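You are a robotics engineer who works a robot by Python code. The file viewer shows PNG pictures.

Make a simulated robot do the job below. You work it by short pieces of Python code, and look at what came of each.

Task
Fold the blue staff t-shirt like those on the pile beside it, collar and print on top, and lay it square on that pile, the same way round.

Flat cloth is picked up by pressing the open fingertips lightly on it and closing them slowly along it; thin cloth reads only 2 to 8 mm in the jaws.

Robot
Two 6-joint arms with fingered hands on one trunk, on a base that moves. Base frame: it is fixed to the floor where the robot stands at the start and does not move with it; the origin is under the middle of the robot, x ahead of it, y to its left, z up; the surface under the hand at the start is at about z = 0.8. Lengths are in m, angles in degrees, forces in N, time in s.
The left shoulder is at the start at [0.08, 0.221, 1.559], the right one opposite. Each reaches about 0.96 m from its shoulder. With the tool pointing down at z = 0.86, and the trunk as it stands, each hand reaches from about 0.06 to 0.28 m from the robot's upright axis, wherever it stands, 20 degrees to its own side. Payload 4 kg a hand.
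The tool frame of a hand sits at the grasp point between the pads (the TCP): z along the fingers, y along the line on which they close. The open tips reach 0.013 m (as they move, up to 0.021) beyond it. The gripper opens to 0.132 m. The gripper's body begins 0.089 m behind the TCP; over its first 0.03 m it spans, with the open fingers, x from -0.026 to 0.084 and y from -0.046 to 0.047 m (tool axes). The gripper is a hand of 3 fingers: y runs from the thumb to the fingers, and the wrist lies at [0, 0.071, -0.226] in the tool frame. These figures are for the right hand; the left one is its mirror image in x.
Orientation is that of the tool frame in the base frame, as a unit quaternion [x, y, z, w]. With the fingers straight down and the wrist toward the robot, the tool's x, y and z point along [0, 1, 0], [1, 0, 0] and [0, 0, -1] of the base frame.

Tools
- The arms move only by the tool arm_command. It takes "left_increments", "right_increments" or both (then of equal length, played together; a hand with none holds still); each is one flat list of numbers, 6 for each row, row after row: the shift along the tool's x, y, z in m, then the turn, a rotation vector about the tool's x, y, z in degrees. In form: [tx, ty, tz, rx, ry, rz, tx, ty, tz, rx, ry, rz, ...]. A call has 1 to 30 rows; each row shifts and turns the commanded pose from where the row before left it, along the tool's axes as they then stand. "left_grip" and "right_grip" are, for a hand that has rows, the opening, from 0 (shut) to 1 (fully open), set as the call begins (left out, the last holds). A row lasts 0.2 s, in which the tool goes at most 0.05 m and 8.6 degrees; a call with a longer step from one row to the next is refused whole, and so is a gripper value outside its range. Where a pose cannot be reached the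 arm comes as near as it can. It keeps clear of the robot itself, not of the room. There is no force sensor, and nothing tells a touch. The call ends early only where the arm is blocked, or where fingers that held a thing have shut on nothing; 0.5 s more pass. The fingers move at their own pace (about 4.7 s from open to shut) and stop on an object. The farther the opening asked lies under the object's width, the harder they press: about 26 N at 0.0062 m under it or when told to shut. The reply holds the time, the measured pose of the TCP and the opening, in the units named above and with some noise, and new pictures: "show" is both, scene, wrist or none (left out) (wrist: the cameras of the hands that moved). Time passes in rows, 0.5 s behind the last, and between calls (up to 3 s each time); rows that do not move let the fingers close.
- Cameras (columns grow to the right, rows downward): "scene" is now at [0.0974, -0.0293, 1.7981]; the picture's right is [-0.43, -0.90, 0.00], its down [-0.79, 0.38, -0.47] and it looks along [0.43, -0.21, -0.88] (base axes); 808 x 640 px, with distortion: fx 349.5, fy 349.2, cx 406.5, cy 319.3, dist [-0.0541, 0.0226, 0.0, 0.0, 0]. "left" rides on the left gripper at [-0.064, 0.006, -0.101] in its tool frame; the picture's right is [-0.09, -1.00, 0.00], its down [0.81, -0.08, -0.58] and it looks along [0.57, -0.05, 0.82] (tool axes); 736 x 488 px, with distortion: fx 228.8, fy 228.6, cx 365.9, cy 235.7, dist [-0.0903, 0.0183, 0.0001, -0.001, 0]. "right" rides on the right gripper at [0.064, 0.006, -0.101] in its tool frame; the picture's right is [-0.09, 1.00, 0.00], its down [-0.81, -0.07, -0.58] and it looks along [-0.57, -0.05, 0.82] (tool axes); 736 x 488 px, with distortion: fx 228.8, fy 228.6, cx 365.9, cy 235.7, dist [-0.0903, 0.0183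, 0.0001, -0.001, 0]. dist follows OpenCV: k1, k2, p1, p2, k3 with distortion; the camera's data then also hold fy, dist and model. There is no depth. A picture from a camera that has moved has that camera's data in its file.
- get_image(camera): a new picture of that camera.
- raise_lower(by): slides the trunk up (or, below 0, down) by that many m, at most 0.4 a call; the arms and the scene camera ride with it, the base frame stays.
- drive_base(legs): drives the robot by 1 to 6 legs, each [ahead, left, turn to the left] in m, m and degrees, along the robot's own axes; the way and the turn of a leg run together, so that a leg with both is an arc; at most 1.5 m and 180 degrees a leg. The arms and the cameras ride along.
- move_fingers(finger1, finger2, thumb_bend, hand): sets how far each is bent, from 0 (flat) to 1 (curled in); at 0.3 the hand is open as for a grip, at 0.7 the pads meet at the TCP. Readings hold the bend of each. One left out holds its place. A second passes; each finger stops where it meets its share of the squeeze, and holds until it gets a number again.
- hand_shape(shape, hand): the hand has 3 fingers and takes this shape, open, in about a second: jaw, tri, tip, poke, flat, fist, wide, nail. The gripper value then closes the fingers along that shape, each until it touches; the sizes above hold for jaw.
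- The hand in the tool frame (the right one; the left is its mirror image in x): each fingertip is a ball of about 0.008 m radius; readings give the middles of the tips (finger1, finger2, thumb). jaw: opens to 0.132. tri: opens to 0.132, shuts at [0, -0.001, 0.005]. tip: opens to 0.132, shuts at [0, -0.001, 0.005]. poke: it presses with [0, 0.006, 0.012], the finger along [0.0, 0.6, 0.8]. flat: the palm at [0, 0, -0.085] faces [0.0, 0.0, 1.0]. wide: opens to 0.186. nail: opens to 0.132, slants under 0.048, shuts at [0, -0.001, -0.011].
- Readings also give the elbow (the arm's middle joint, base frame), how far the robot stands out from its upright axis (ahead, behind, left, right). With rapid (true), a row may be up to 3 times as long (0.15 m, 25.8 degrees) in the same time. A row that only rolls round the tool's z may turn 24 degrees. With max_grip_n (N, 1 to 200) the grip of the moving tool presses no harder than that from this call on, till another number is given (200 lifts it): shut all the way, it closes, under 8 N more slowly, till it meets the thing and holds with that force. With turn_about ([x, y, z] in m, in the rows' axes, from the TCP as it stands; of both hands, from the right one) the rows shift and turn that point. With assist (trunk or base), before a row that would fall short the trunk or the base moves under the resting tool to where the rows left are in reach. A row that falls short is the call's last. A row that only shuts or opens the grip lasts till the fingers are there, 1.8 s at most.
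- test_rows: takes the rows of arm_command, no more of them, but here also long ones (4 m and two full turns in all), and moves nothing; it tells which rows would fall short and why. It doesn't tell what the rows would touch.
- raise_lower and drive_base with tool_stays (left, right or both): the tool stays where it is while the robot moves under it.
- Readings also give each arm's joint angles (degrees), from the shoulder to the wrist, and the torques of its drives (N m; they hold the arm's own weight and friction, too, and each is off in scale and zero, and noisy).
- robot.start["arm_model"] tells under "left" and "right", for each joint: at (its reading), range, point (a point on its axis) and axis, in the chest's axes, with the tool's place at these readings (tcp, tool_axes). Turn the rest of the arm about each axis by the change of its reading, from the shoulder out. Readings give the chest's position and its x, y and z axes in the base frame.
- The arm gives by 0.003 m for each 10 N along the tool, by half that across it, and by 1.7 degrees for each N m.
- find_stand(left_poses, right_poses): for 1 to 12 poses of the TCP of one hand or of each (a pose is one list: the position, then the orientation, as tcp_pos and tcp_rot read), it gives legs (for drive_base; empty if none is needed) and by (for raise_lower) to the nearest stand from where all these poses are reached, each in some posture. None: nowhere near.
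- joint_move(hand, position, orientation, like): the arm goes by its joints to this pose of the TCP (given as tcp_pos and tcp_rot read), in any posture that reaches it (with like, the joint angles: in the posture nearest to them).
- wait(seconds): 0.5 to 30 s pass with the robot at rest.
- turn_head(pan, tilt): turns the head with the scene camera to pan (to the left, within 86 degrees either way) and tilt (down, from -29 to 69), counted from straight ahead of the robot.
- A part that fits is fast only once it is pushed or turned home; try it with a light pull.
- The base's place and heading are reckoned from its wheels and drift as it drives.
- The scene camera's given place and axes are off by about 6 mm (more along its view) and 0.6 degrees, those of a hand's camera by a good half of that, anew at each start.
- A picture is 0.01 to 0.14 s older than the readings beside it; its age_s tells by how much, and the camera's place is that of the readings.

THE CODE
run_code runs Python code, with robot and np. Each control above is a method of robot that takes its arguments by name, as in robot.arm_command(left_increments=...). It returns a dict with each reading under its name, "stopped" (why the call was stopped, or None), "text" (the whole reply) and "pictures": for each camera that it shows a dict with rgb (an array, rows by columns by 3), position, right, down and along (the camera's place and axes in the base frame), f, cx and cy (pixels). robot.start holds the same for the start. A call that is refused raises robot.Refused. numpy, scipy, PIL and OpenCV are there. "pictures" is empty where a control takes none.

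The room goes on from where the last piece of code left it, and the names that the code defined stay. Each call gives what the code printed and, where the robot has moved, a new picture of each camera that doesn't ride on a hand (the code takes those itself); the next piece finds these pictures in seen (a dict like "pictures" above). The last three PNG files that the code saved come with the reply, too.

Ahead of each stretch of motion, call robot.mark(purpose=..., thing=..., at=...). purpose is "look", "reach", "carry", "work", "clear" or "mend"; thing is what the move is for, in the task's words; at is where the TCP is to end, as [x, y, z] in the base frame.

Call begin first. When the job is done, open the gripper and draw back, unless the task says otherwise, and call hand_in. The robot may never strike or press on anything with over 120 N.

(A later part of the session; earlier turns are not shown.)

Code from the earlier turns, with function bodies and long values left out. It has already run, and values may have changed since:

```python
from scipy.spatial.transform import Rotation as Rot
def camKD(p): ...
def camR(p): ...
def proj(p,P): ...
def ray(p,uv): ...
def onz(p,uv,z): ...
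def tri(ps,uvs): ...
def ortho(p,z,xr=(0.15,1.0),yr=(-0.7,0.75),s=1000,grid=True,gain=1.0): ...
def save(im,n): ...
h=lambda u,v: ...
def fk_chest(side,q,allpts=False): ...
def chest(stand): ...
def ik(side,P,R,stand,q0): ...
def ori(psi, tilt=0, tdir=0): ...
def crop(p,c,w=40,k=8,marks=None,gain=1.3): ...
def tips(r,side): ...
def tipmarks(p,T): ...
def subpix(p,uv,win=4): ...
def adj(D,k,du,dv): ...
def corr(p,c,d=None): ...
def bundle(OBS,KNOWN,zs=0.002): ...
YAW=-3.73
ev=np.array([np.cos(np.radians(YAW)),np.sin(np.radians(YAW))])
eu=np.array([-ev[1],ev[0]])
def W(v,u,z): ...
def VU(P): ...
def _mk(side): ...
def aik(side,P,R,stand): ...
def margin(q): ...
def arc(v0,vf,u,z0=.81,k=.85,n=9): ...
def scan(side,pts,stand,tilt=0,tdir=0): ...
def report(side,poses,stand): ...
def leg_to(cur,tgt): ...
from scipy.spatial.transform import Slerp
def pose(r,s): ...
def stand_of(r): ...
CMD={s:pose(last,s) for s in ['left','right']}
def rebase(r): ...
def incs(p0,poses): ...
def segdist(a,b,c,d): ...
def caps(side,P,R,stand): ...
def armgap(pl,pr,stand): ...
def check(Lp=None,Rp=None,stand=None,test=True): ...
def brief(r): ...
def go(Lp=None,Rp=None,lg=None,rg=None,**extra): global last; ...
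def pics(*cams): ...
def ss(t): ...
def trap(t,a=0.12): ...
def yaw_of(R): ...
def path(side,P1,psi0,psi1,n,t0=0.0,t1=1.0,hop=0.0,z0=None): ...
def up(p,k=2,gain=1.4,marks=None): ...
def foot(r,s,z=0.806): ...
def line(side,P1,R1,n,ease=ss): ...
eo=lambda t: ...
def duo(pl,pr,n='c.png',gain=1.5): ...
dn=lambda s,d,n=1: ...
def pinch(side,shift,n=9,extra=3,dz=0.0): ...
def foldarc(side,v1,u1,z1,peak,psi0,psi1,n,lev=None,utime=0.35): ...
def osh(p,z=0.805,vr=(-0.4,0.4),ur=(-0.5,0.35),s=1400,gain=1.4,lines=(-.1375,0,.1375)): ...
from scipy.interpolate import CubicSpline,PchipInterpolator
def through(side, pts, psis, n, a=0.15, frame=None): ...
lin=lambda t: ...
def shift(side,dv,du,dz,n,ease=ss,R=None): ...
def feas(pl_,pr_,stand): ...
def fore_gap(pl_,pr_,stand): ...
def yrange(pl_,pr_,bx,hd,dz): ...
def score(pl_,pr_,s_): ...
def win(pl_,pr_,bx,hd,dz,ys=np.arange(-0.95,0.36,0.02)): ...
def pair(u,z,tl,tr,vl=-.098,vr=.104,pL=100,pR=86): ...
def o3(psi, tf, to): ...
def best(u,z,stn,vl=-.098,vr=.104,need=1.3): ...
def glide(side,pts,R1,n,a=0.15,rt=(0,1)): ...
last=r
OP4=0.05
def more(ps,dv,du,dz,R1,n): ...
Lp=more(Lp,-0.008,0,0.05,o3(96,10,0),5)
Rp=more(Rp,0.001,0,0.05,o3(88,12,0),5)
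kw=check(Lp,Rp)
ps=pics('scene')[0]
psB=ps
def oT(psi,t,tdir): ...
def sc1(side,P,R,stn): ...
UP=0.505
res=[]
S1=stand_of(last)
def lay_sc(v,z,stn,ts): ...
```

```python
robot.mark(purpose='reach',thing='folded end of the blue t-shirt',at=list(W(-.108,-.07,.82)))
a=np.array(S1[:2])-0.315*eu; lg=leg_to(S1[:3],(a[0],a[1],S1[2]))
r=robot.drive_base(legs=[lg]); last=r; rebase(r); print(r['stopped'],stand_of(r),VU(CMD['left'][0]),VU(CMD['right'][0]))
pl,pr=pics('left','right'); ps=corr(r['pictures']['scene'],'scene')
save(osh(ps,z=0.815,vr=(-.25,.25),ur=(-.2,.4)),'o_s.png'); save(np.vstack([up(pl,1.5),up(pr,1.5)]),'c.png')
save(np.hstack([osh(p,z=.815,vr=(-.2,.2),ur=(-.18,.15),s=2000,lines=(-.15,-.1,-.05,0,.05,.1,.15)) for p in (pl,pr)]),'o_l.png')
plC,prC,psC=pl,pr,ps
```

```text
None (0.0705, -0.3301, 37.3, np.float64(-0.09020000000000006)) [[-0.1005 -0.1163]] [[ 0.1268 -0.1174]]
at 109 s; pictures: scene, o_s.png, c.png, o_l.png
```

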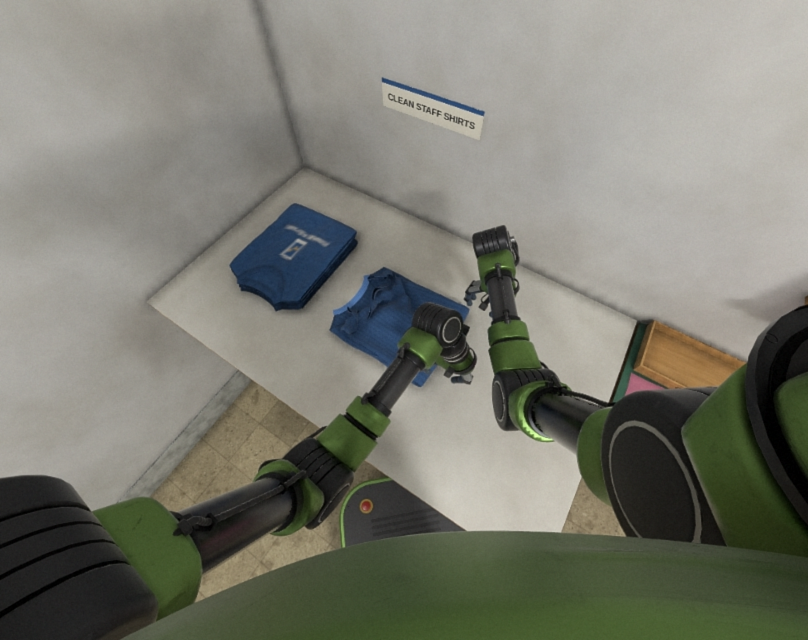

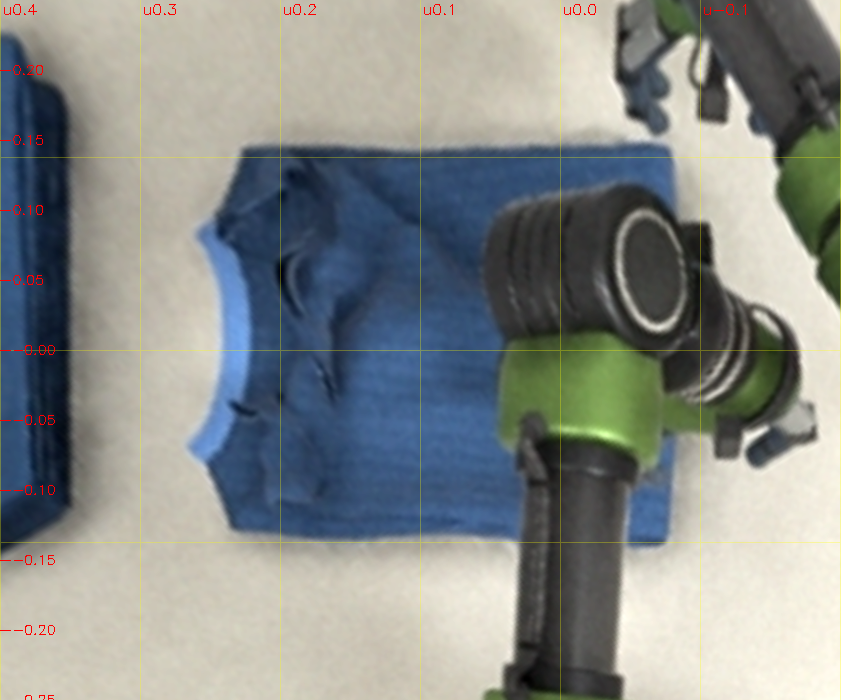

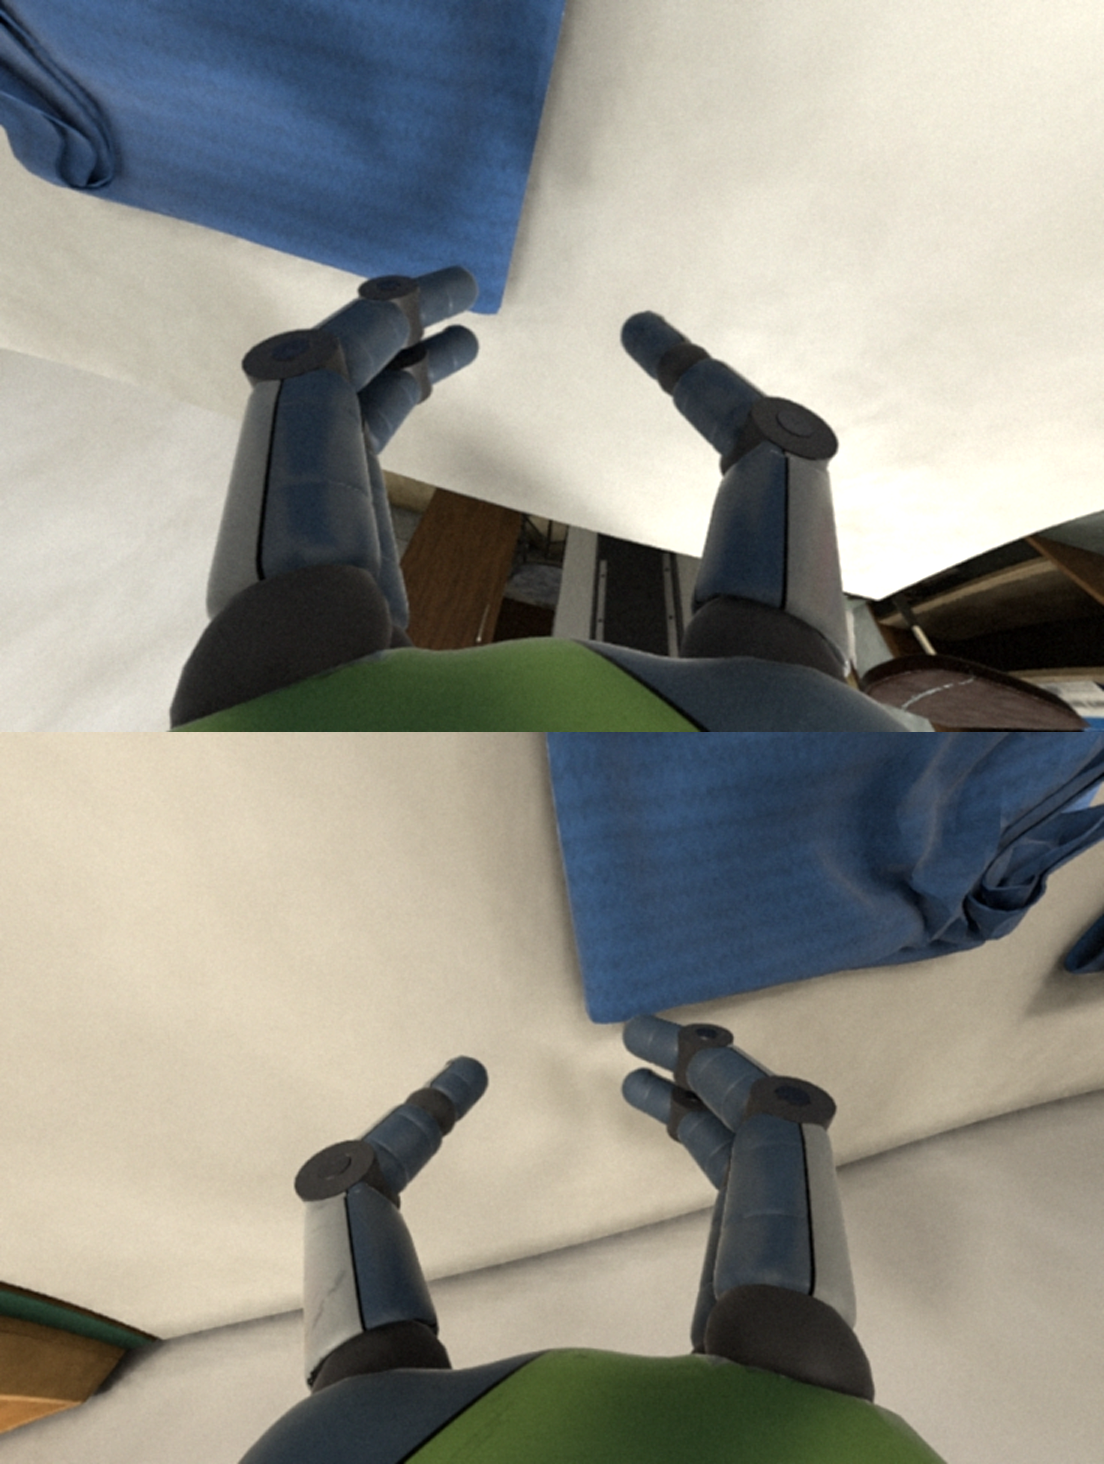

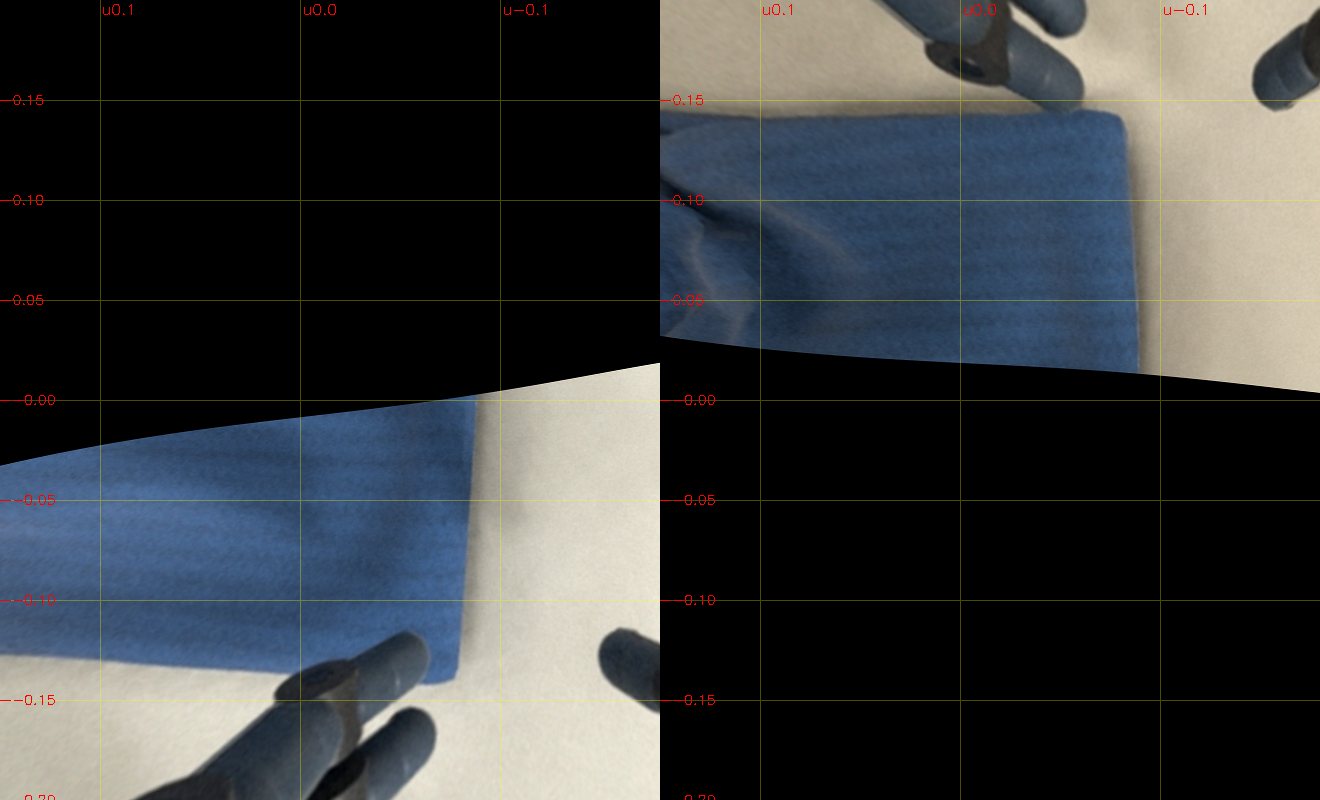

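```python
def scoop_pose(v,uf,zf,g,psi):
    th=min(22,np.degrees(np.arcsin(0.0102/(g+0.017)))); R=o3(psi,th,0)
    return W(v,uf,zf)-R@np.array([0,g/2+0.008,0.005]),R
GL=(-0.107,-0.041); GR=(0.111,-0.045); ZF=0.8155
PL_,RL_=scoop_pose(*GL,ZF,0.05,92); PR_,RR_=scoop_pose(*GR,ZF,0.05,89)
aL=np.r_[VU(PL_)[0],PL_[2]]; aR=np.r_[VU(PR_)[0],PR_[2]]; print(aL,aR)
def land(side,a,R,n):
    P0,Ra=CMD[side]; P1=W(*a); sl=Slerp([0,1],Rot.from_matrix([Ra,R])); out=[]
    for i in range(1,n+1):
        t=i/n; P=P0+(P1-P0)*float(ss(t/0.6)); P[2]=P0[2]+(P1[2]-P0[2])*float(ss(t)); out.append((P,sl(float(ss(t/0.6))).as_matrix()))
    return out
Lp=land('left',aL,RL_,8); Rp=land('right',aR,RR_,8)
kw=check(Lp,Rp)
r=go(Lp,Rp); print(VU(tips(r,'left')),VU(tips(r,'right')))
pl,pr=pics('left','right'); duo(pl,pr)
```

```text
[-0.1058 -0.0744  0.8154] [ 0.1104 -0.0784  0.8154]
left 8 rows; max step 0.017 m 1.2 deg; marg 24(j5) jump 3 D 0.630 elbz 1.11 min|q6| 85
right 8 rows; max step 0.017 m 1.0 deg; marg 3(j5) jump 4 D 0.670 elbz 1.13 min|q6| 101
arm gap 0.030
every row is in reach
left fingertips at the last pose, as now bent (base frame): [[0.483, -0.134, 0.816], [0.459, -0.132, 0.816], [0.469, -0.2, 0.807]]
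right fingertips at the last pose, as now bent (base frame): [[0.676, -0.15, 0.816], [0.7, -0.152, 0.816], [0.682, -0.217, 0.807]]
t 111.2 stopped None chest z 1.4687
left P [ 0.4703 -0.1679  0.8192] vu [-0.1055 -0.0776] err [ 0.0971 -3.3057  3.7791] ang 0.2 w 0.0502 bend [0.55, 0.54, 0.55]
   tips [[-0.0123, 0.0323, 0.005], [0.0119, 0.0343, 0.0059], [0.0002, -0.0331, 0.0047]] tipz [0.8193 0.8186 0.8095] 
   q [-41.0, 14.6, 0.0, 71.4, 31.2, -85.3, 89.1] tq [0.25, 9.68, 0.22, 5.3, -0.01, 0.56, -0.39]
right P [ 0.6857 -0.1847  0.8191] vu [ 0.1105 -0.0804] err [-0.056  -2.0297  3.6814] ang 0.3 w 0.0507 bend [0.55, 0.55, 0.55]
   tips [[0.012, 0.0329, 0.0048], [-0.0127, 0.0334, 0.005], [0.0005, -0.0343, 0.004]] tipz [0.8193 0.8192 0.8099] 
   q [1.4, 23.7, 0.0, 58.0, -23.8, -102.2, -49.8] tq [-2.32, 12.77, 0.36, 4.54, 0.29, 0.27, -0.24]
[[-0.0943 -0.0446]
 [-0.1186 -0.0433]
 [-0.1046 -0.1096]] [[ 0.0992 -0.0469]
 [ 0.1239 -0.0469]
 [ 0.1093 -0.1137]]
at 111 s; pictures: scene, c.png
```

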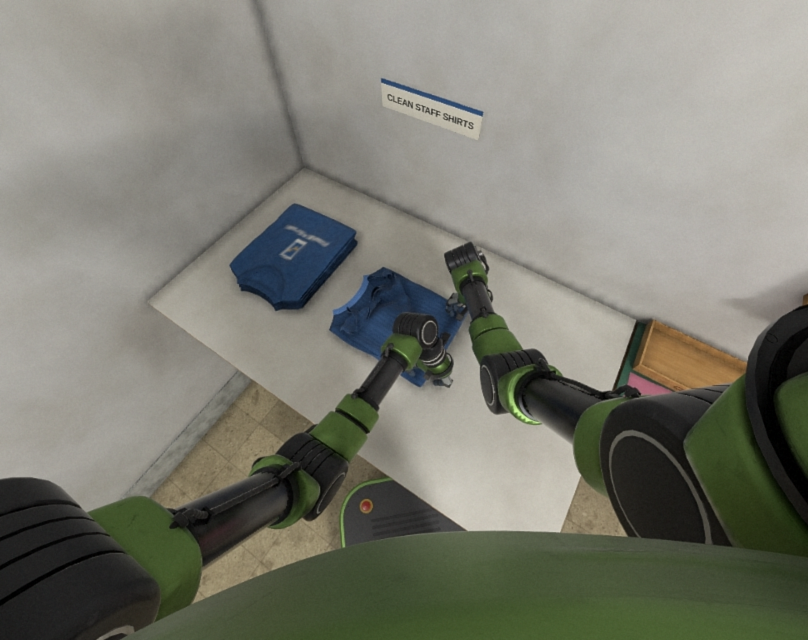

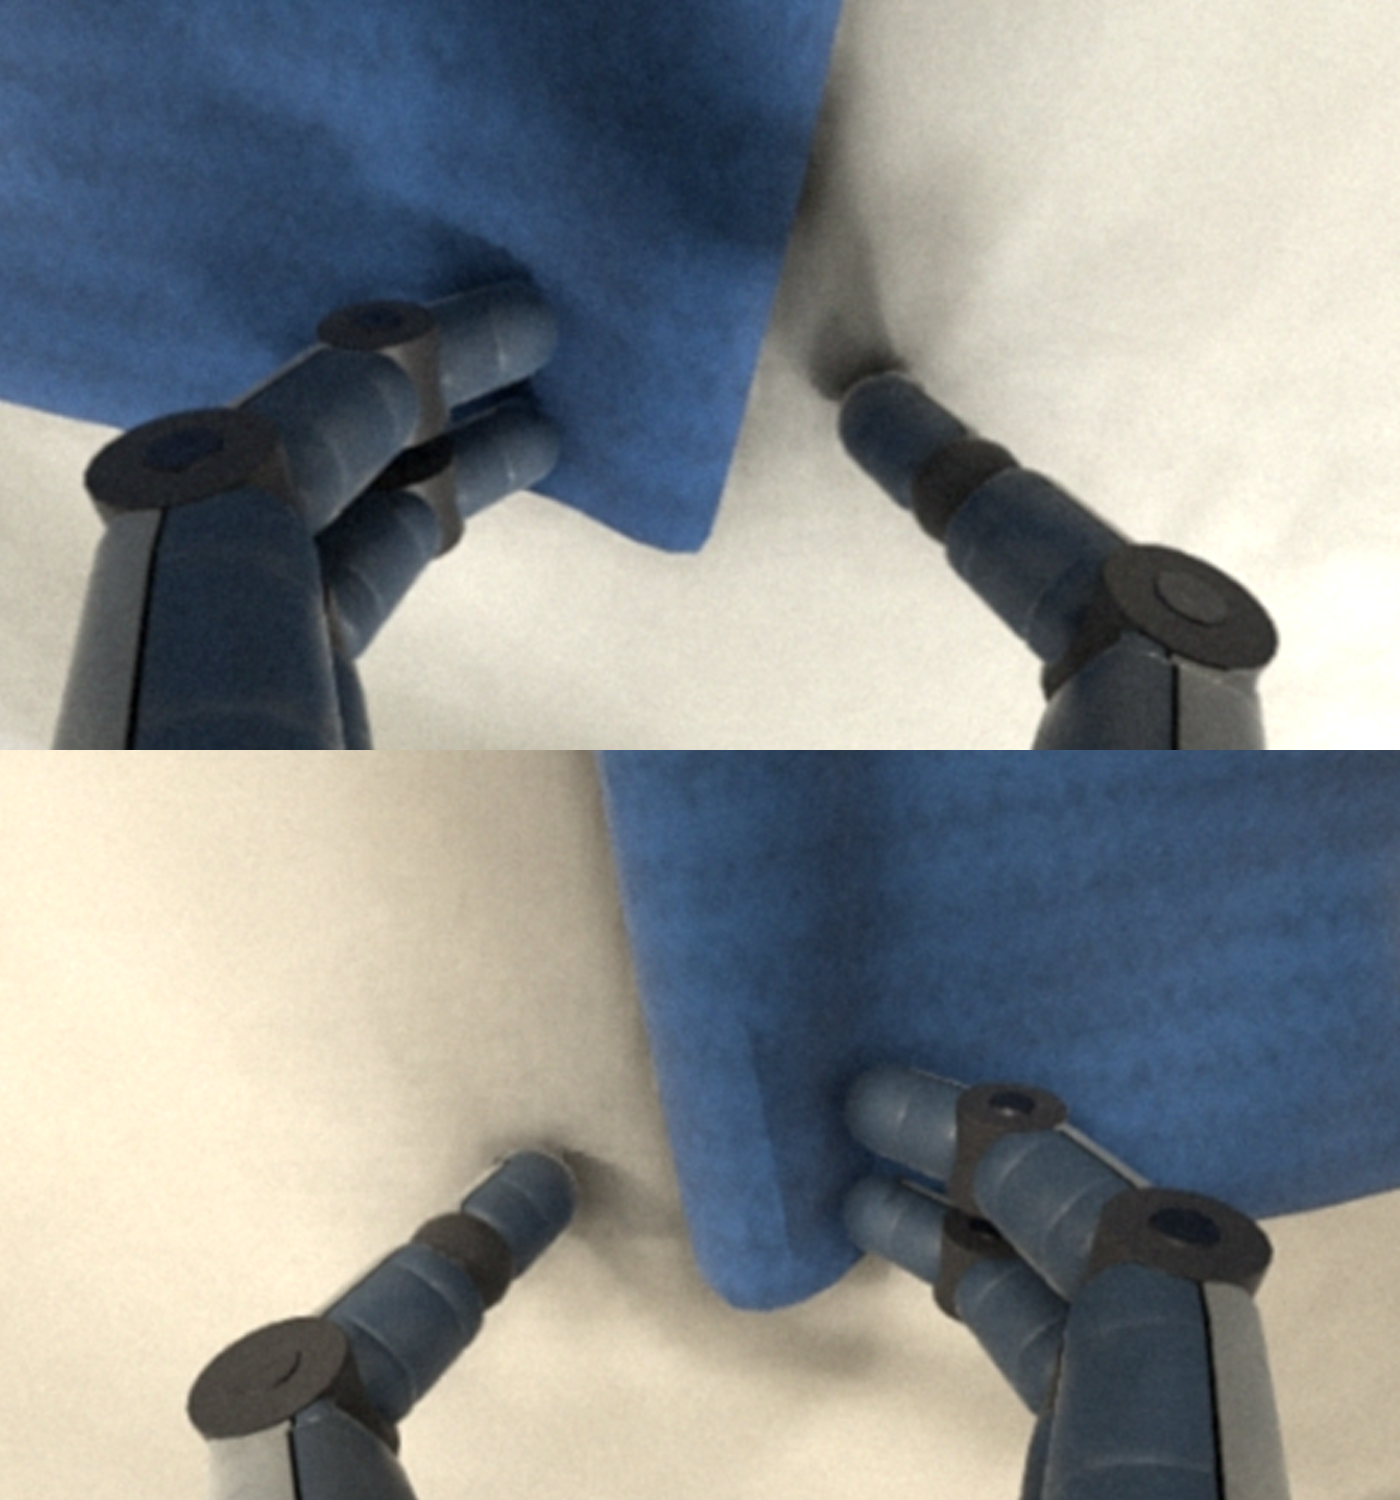

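```python
def scoop_pose(v,uf,zf,g,psi):
    th=min(23,np.degrees(np.arcsin(0.0113/(g+0.017)))); R=o3(psi,th,0)
    return W(v,uf,zf)-R@np.array([0,g/2+0.008,0.005]),R
gs=[max(0.008,0.05-0.028*0.2*i) for i in range(1,12)]
Lp=[scoop_pose(GL[0],GL[1]-.001,0.8165,g,92) for g in gs]; Rp=[scoop_pose(GR[0],GR[1],0.8165,g,89) for g in gs]
check(Lp,Rp)
r=go(Lp,Rp,0,0); print(VU(tips(r,'left')),VU(tips(r,'right')))
pl,pr=pics('left','right'); duo(pl,pr)
```

```text
left 11 rows; max step 0.003 m 3.2 deg; marg 30(j5) jump 3 D 0.630 elbz 1.12 min|q6| 83
right 11 rows; max step 0.003 m 3.2 deg; marg 14(j5) jump 2 D 0.671 elbz 1.13 min|q6| 94
arm gap 0.031
every row is in reach
left fingertips at the last pose, as now bent (base frame): [[0.484, -0.116, 0.826], [0.46, -0.114, 0.826], [0.47, -0.177, 0.8]]
right fingertips at the last pose, as now bent (base frame): [[0.677, -0.131, 0.826], [0.701, -0.133, 0.825], [0.684, -0.194, 0.8]]
t 114.1 stopped None chest z 1.4685
left P [ 0.4719 -0.1477  0.8197] vu [-0.1053 -0.0574] err [ 1.1687 -2.476   3.2834] ang 0.6 w 0.0055 bend [0.7, 0.7, 0.66]
   tips [[-0.0122, 0.0067, 0.0051], [0.013, 0.0068, 0.0052], [0.0001, -0.0125, 0.0027]] tipz [0.8179 0.8173 0.8123] 
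   q [-45.8, 14.6, 0.0, 71.7, 16.5, -83.5, 94.5] tq [-1.42, 8.6, 0.25, 5.84, 0.55, 0.17, -0.09]
right P [ 0.687  -0.1646  0.819 ] vu [ 0.1105 -0.0603] err [-0.4471 -2.2363  2.5855] ang 0.2 w 0.0046 bend [0.68, 0.69, 0.67]
   tips [[0.0117, 0.0106, 0.0062], [-0.0125, 0.0085, 0.0058], [0.0004, -0.0121, 0.0029]] tipz [0.8175 0.817  0.8116] 
   q [5.0, 18.8, 0.0, 65.7, -13.2, -94.8, -52.7] tq [-1.82, 11.06, 0.3, 5.02, -0.06, 0.05, -0.25]
[[-0.0932 -0.0489]
 [-0.1184 -0.0495]
 [-0.1049 -0.0678]] [[ 0.099  -0.0479]
 [ 0.1231 -0.0504]
 [ 0.1099 -0.0702]]
at 114 s; pictures: scene, c.png
```

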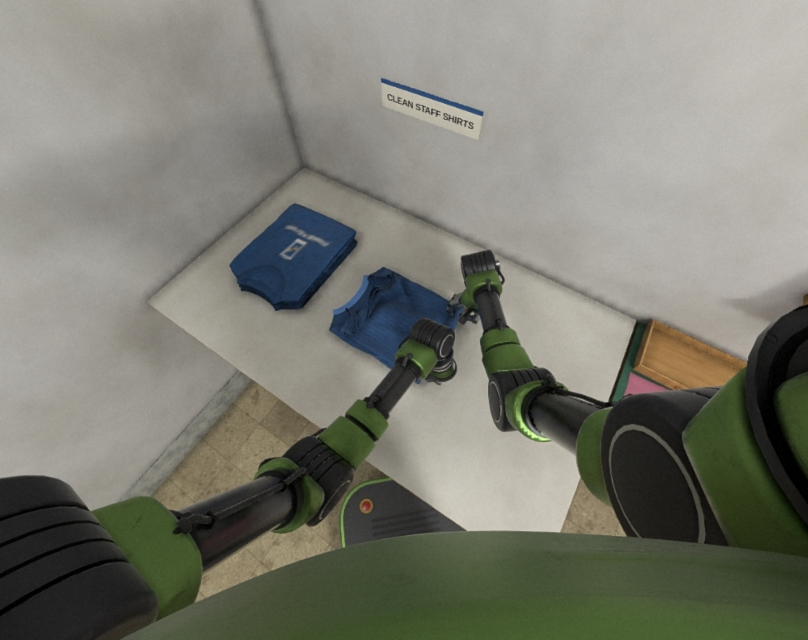

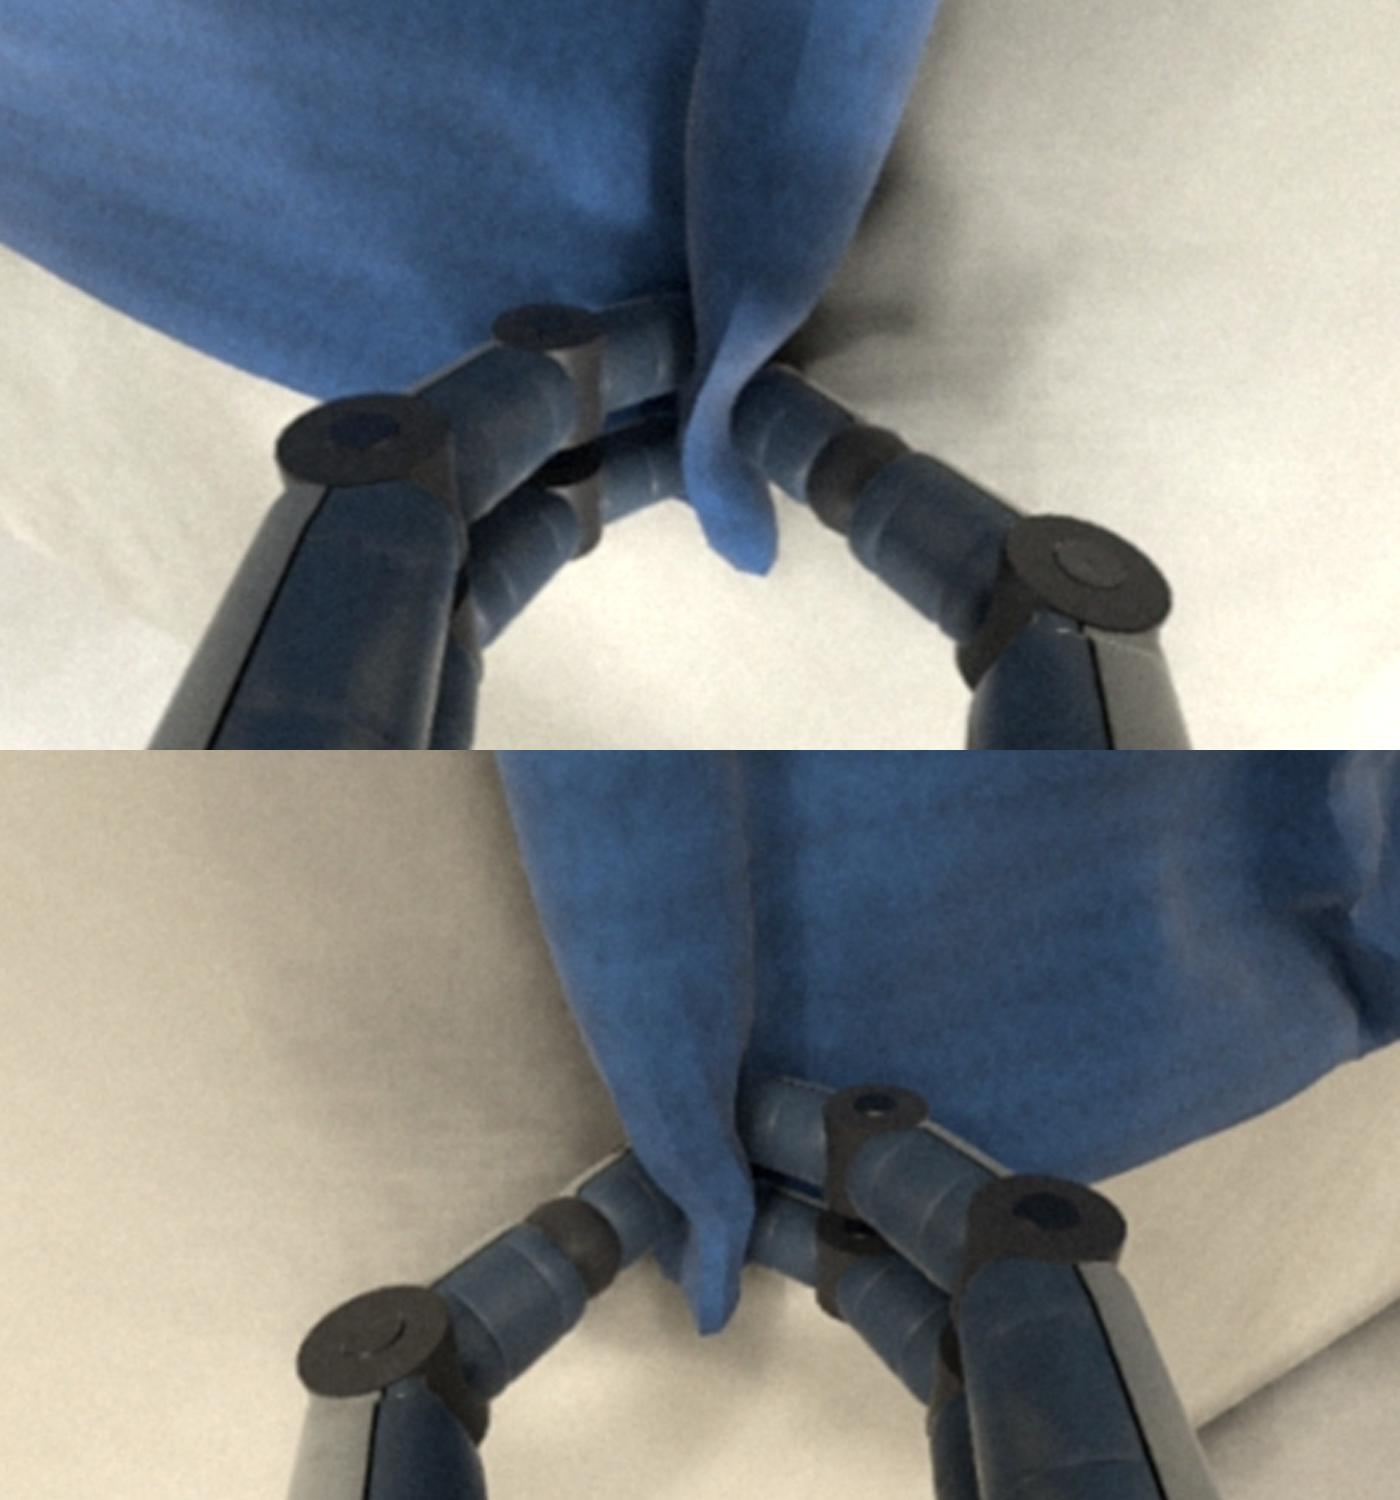

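```python
Lp=glide('left',[(-.106,-.03,.86),(-.106,.04,.975),(-.106,.085,1.065)],o3(90,62,4),16); Rp=glide('right',[(.111,-.03,.86),(.112,.04,.975),(.112,.085,1.065)],o3(88,66,8),16)
kw=check(Lp,Rp); print([round(float(score(a,b,stand_of(last))),1) for a,b in zip(Lp,Rp)])
```

```text
left 16 rows; max step 0.021 m 2.9 deg; marg 3(j5) jump 3 D 0.629 elbz 1.11 min|q6| 83
right 16 rows; max step 0.021 m 3.2 deg; marg 18(j5) jump 4 D 0.651 elbz 1.12 min|q6| 92
arm gap 0.024
every row is in reach
left fingertips at the last pose, as now bent (base frame): [[0.493, -0.002, 1.071], [0.469, 0.0, 1.069], [0.481, -0.012, 1.053]]
right fingertips at the last pose, as now bent (base frame): [[0.686, -0.011, 1.072], [0.71, -0.015, 1.073], [0.698, -0.025, 1.054]]
[2.0, 1.9, 1.7, 1.6, 1.6, 1.6, 1.6, 1.7, 1.8, 1.9, 1.7, 1.4, 1.1, 0.8, 0.7, 0.6]
at 118 s; pictures: scene
```

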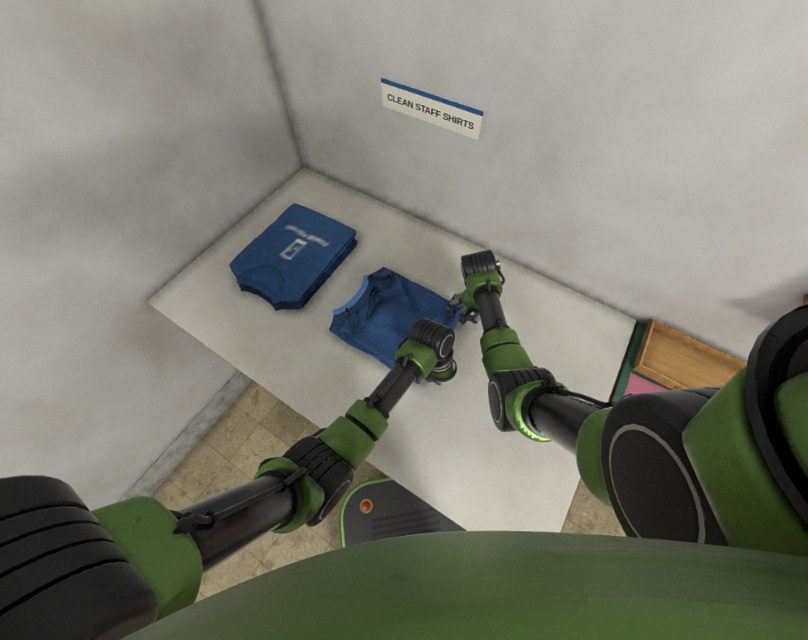

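```python
HW=0.109
def grip2(c,psi,t,z):  # both hands on a line through c (v,u); the packet faces psi
    a=np.radians(psi); d=np.array([-np.sin(a),np.cos(a)])*HW; R=oT(psi,t,psi)
    return (W(c[0]+d[0],c[1]+d[1],z),R),(W(c[0]-d[0],c[1]-d[1],z),R)
def run2(keys,n,a=0.15):
    K=np.array(keys,float); wts=np.array([1,1,1,.003,.002]); d=np.r_[0,np.cumsum(np.linalg.norm(np.diff(K,axis=0)*wts,axis=1))]; f=PchipInterpolator(d/d[-1],K)
    g0=grip2(K[0,:2],K[0,3],K[0,4],K[0,2]); out=([],[])
    for i in range(1,n+1):
        s=float(trap(i/n,a)); k=f(s); g=grip2(k[:2],k[3],k[4],k[2]); w=1-float(ss(s/0.5))
        for j,sd in enumerate(['left','right']):
            dP=CMD[sd][0]-g0[j][0]; dR=Rot.from_matrix(g0[j][1].T@CMD[sd][1]).as_rotvec()
            out[j].append((g[j][0]+dP*w,g[j][1]@Rot.from_rotvec(dR*w).as_matrix()))
    return out
def key_now():
    a=VU(CMD['left'][0])[0];b=VU(CMD['right'][0])[0]; d=a-b; c=(a+b)/2
    t=np.mean([np.degrees(np.arccos(-CMD[s][1][2,2])) for s in CMD])
    return [c[0],c[1],(CMD['left'][0][2]+CMD['right'][0][2])/2,np.degrees(np.arctan2(-d[0],d[1])),t]
print(key_now())
Lp,Rp=run2([key_now(),(0.003,-.028,.86,90,30),(0.003,.04,.975,88,48),(0.003,.088,1.065,78,62)],17)
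kw=check(Lp,Rp); print([round(float(score(a,b,stand_of(last))),1) for a,b in zip(Lp,Rp)])
robot.mark(purpose='carry',thing='folded blue t-shirt to the pile',at=list(W(.175,.61,.875)))
if robot.test_rows(**kw)['text'].startswith('every row'):
    r=go(Lp,Rp)
    pl,pr,ps=pics('left','right','scene'); save(np.vstack([up(pl,1.5),up(pr,1.5)]),'c.png'); save(up(ps,3,1.2)[450:1350,600:1800],'s.png')
```

```text
[np.float64(0.0021046825415912823), np.float64(-0.05649550821967607), np.float64(0.8164155359239291), np.float64(89.20796746508142), np.float64(23.00000000000001)]
left 17 rows; max step 0.022 m 3.5 deg; marg 4(j5) jump 4 D 0.629 elbz 1.11 min|q6| 83
right 17 rows; max step 0.020 m 3.5 deg; marg 15(j5) jump 3 D 0.651 elbz 1.12 min|q6| 94
arm gap 0.022
every row is in reach
left fingertips at the last pose, as now bent (base frame): [[0.498, 0.021, 1.07], [0.475, 0.027, 1.07], [0.483, 0.013, 1.053]]
right fingertips at the last pose, as now bent (base frame): [[0.685, -0.029, 1.072], [0.708, -0.036, 1.072], [0.693, -0.045, 1.054]]
[2.0, 1.9, 1.7, 1.6, 1.5, 1.5, 1.5, 1.6, 1.7, 1.8, 1.4, 1.1, 0.9, 0.8, 0.8, 0.8, 0.8]
t 121.5 stopped None chest z 1.4684
left P [0.4844 0.0168 1.066 ] vu [-0.1035  0.1076] err [-0.0648 -3.0877  1.    ] ang 0.3 w 0.0055 bend [0.7, 0.7, 0.66]
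   tips [[-0.0116, 0.0074, 0.007], [0.013, 0.0068, 0.0052], [-0.0001, -0.0123, 0.0019]] tipz [1.0692 1.0696 1.0542] 
   q [-42.8, 12.4, 0.0, 105.0, -23.7, -111.4, 69.5] tq [-0.13, 10.54, 0.3, 7.23, -0.58, 0.32, -0.15]
right P [ 0.6937 -0.0423  1.066 ] vu [0.1092 0.0622] err [-0.6007 -3.087   1.    ] ang 0.4 w 0.0051 bend [0.68, 0.68, 0.68]
   tips [[0.0131, 0.0113, 0.006], [-0.0121, 0.0111, 0.0071], [-0.0004, -0.0102, 0.0014]] tipz [1.0733 1.0725 1.0563] 
   q [4.0, 14.5, 0.0, 102.3, 14.6, -99.2, -36.2] tq [-1.56, 12.96, 0.56, 7.55, 0.62, 0.72, -0.16]
at 122 s; pictures: scene, c.png, s.png
```

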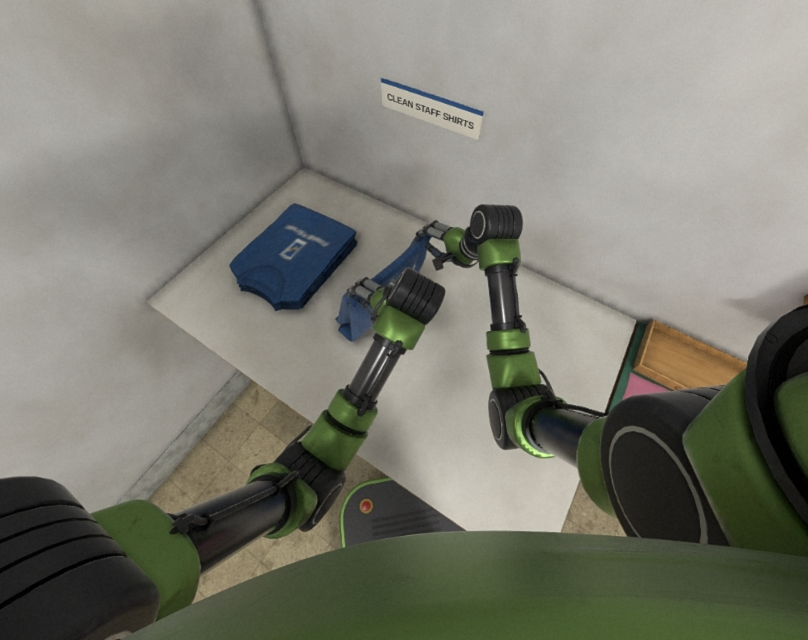

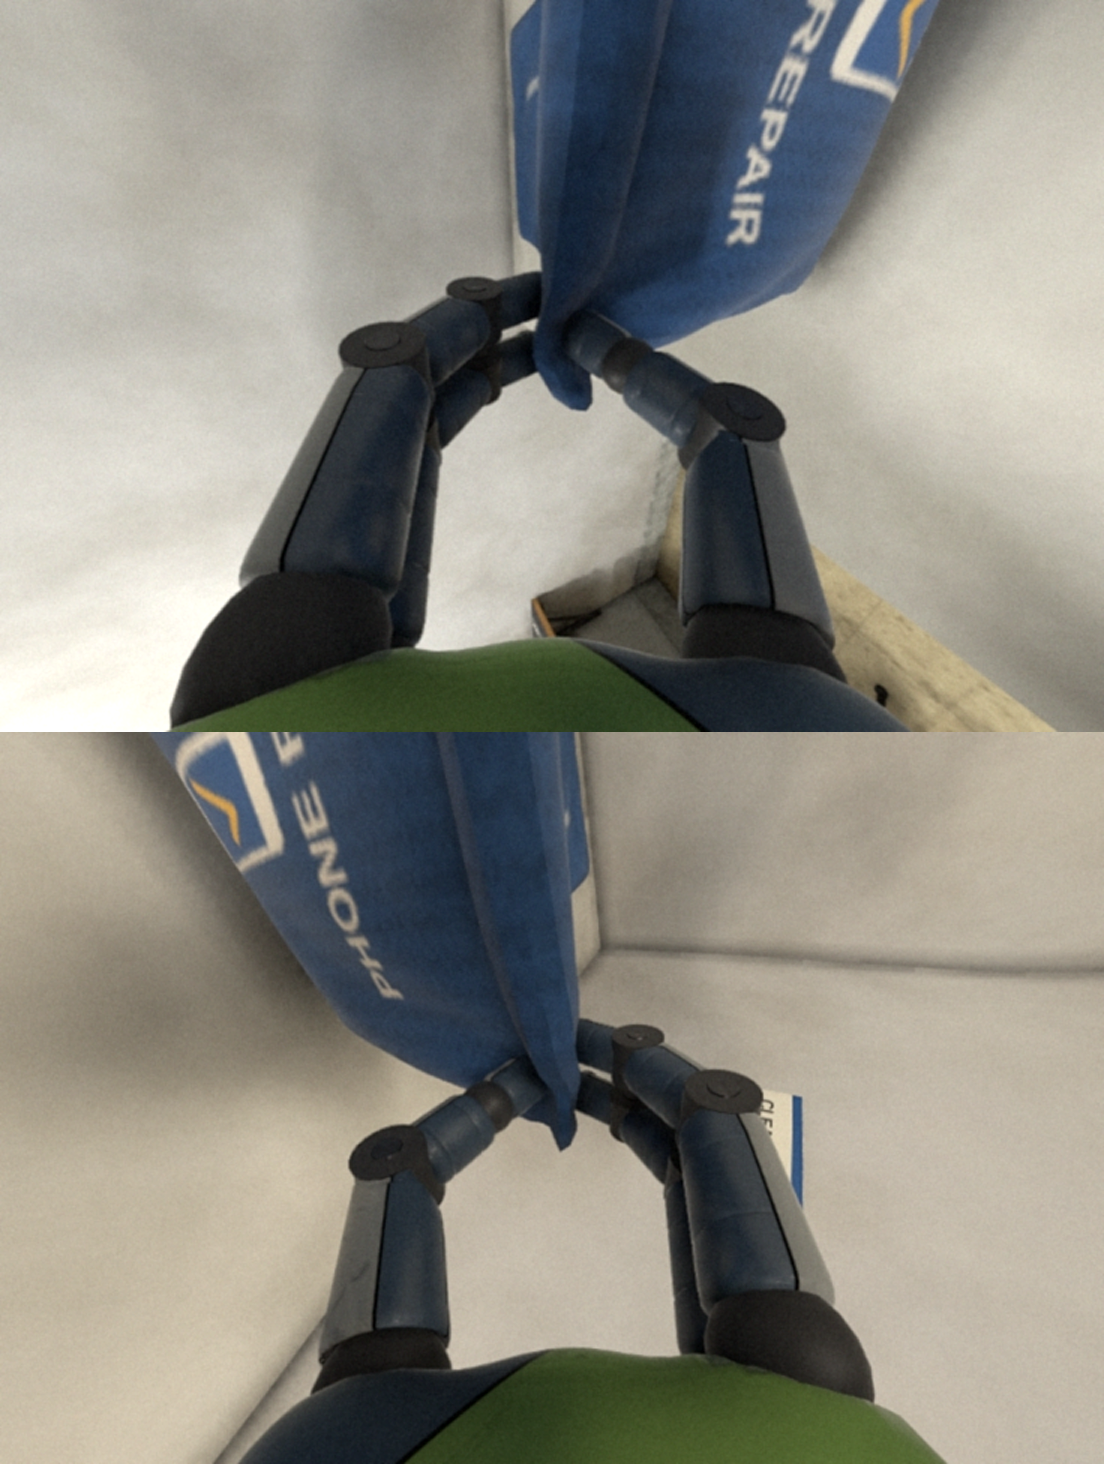

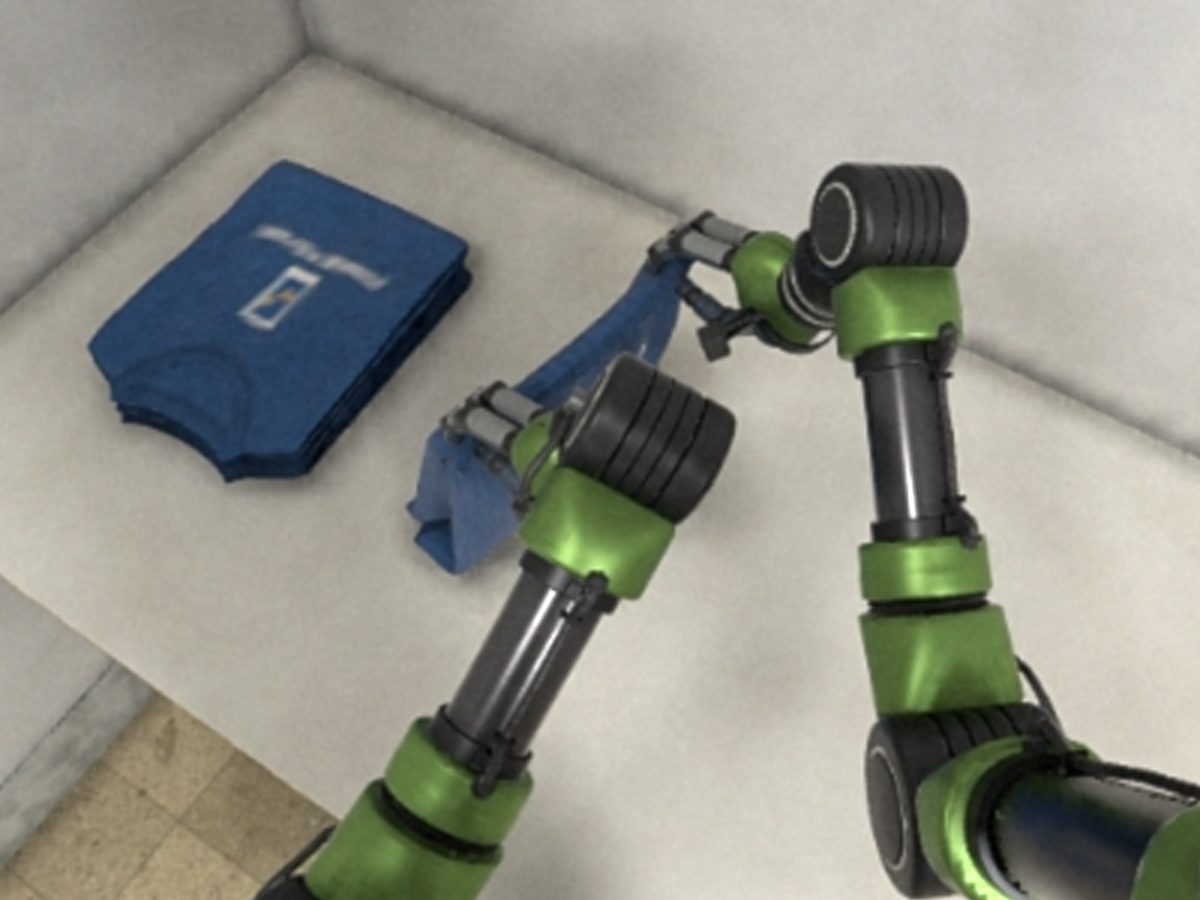

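```python
d=ray(pl,[(532/1.5,600/1.5)])[0]; o=pl['position']; t=(0.80-VU(o)[0][1])/(d[:2]@eu); print('furniture corner at left wall',o+d*t)
print('left wall on table',VU(onz(psB,[(222,349),(370,195)],0.80)),'wall foot',onz(pl,[(660/1.5,575/1.5)],0.0))
r=robot.raise_lower(by=0.11); last=r; rebase(r); brief(r); print(key_now())
pl,pr,ps=pics('left','right','scene'); save(np.vstack([up(pl,1.5),up(pr,1.5)]),'c.png'); save(up(ps,3,1.2)[450:1350,600:1800],'s.png')
```

```text
furniture corner at left wall [-0.9703  0.8055  0.8024]
left wall on table [[-0.3427  0.787 ]
 [ 0.4021  0.7809]] wall foot [[-1.4018  0.8161  0.    ]]
t 123.7 stopped None chest z 1.5784
left P [0.4847 0.0168 1.1752] vu [-0.1032  0.1076] err [0. 0. 0.] ang 0.0 w 0.0055 bend [0.7, 0.7, 0.66]
   tips [[-0.0116, 0.0074, 0.007], [0.013, 0.0068, 0.0052], [-0.0001, -0.0123, 0.0019]] tipz [1.1785 1.1789 1.1634] 
   q [-42.9, 12.4, 0.0, 104.9, -23.8, -111.3, 69.6] tq [-0.03, 11.13, 0.67, 8.18, -0.53, 0.02, -0.17]
right P [ 0.6944 -0.042   1.1755] vu [0.1099 0.0626] err [0. 0. 0.] ang 0.0 w 0.0051 bend [0.68, 0.68, 0.68]
   tips [[0.0131, 0.0113, 0.006], [-0.0121, 0.0111, 0.0071], [-0.0004, -0.0102, 0.0014]] tipz [1.1828 1.182  1.1658] 
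   q [4.0, 14.5, 0.0, 102.1, 14.7, -99.0, -36.3] tq [-0.65, 14.0, 1.29, 7.47, 0.54, 0.58, -0.18]
[np.float64(0.003357967211865112), np.float64(0.08507976172278821), np.float64(1.17535), np.float64(78.06647320967994), np.float64(62.3750621120446)]
at 124 s; pictures: scene, c.png, s.png
```

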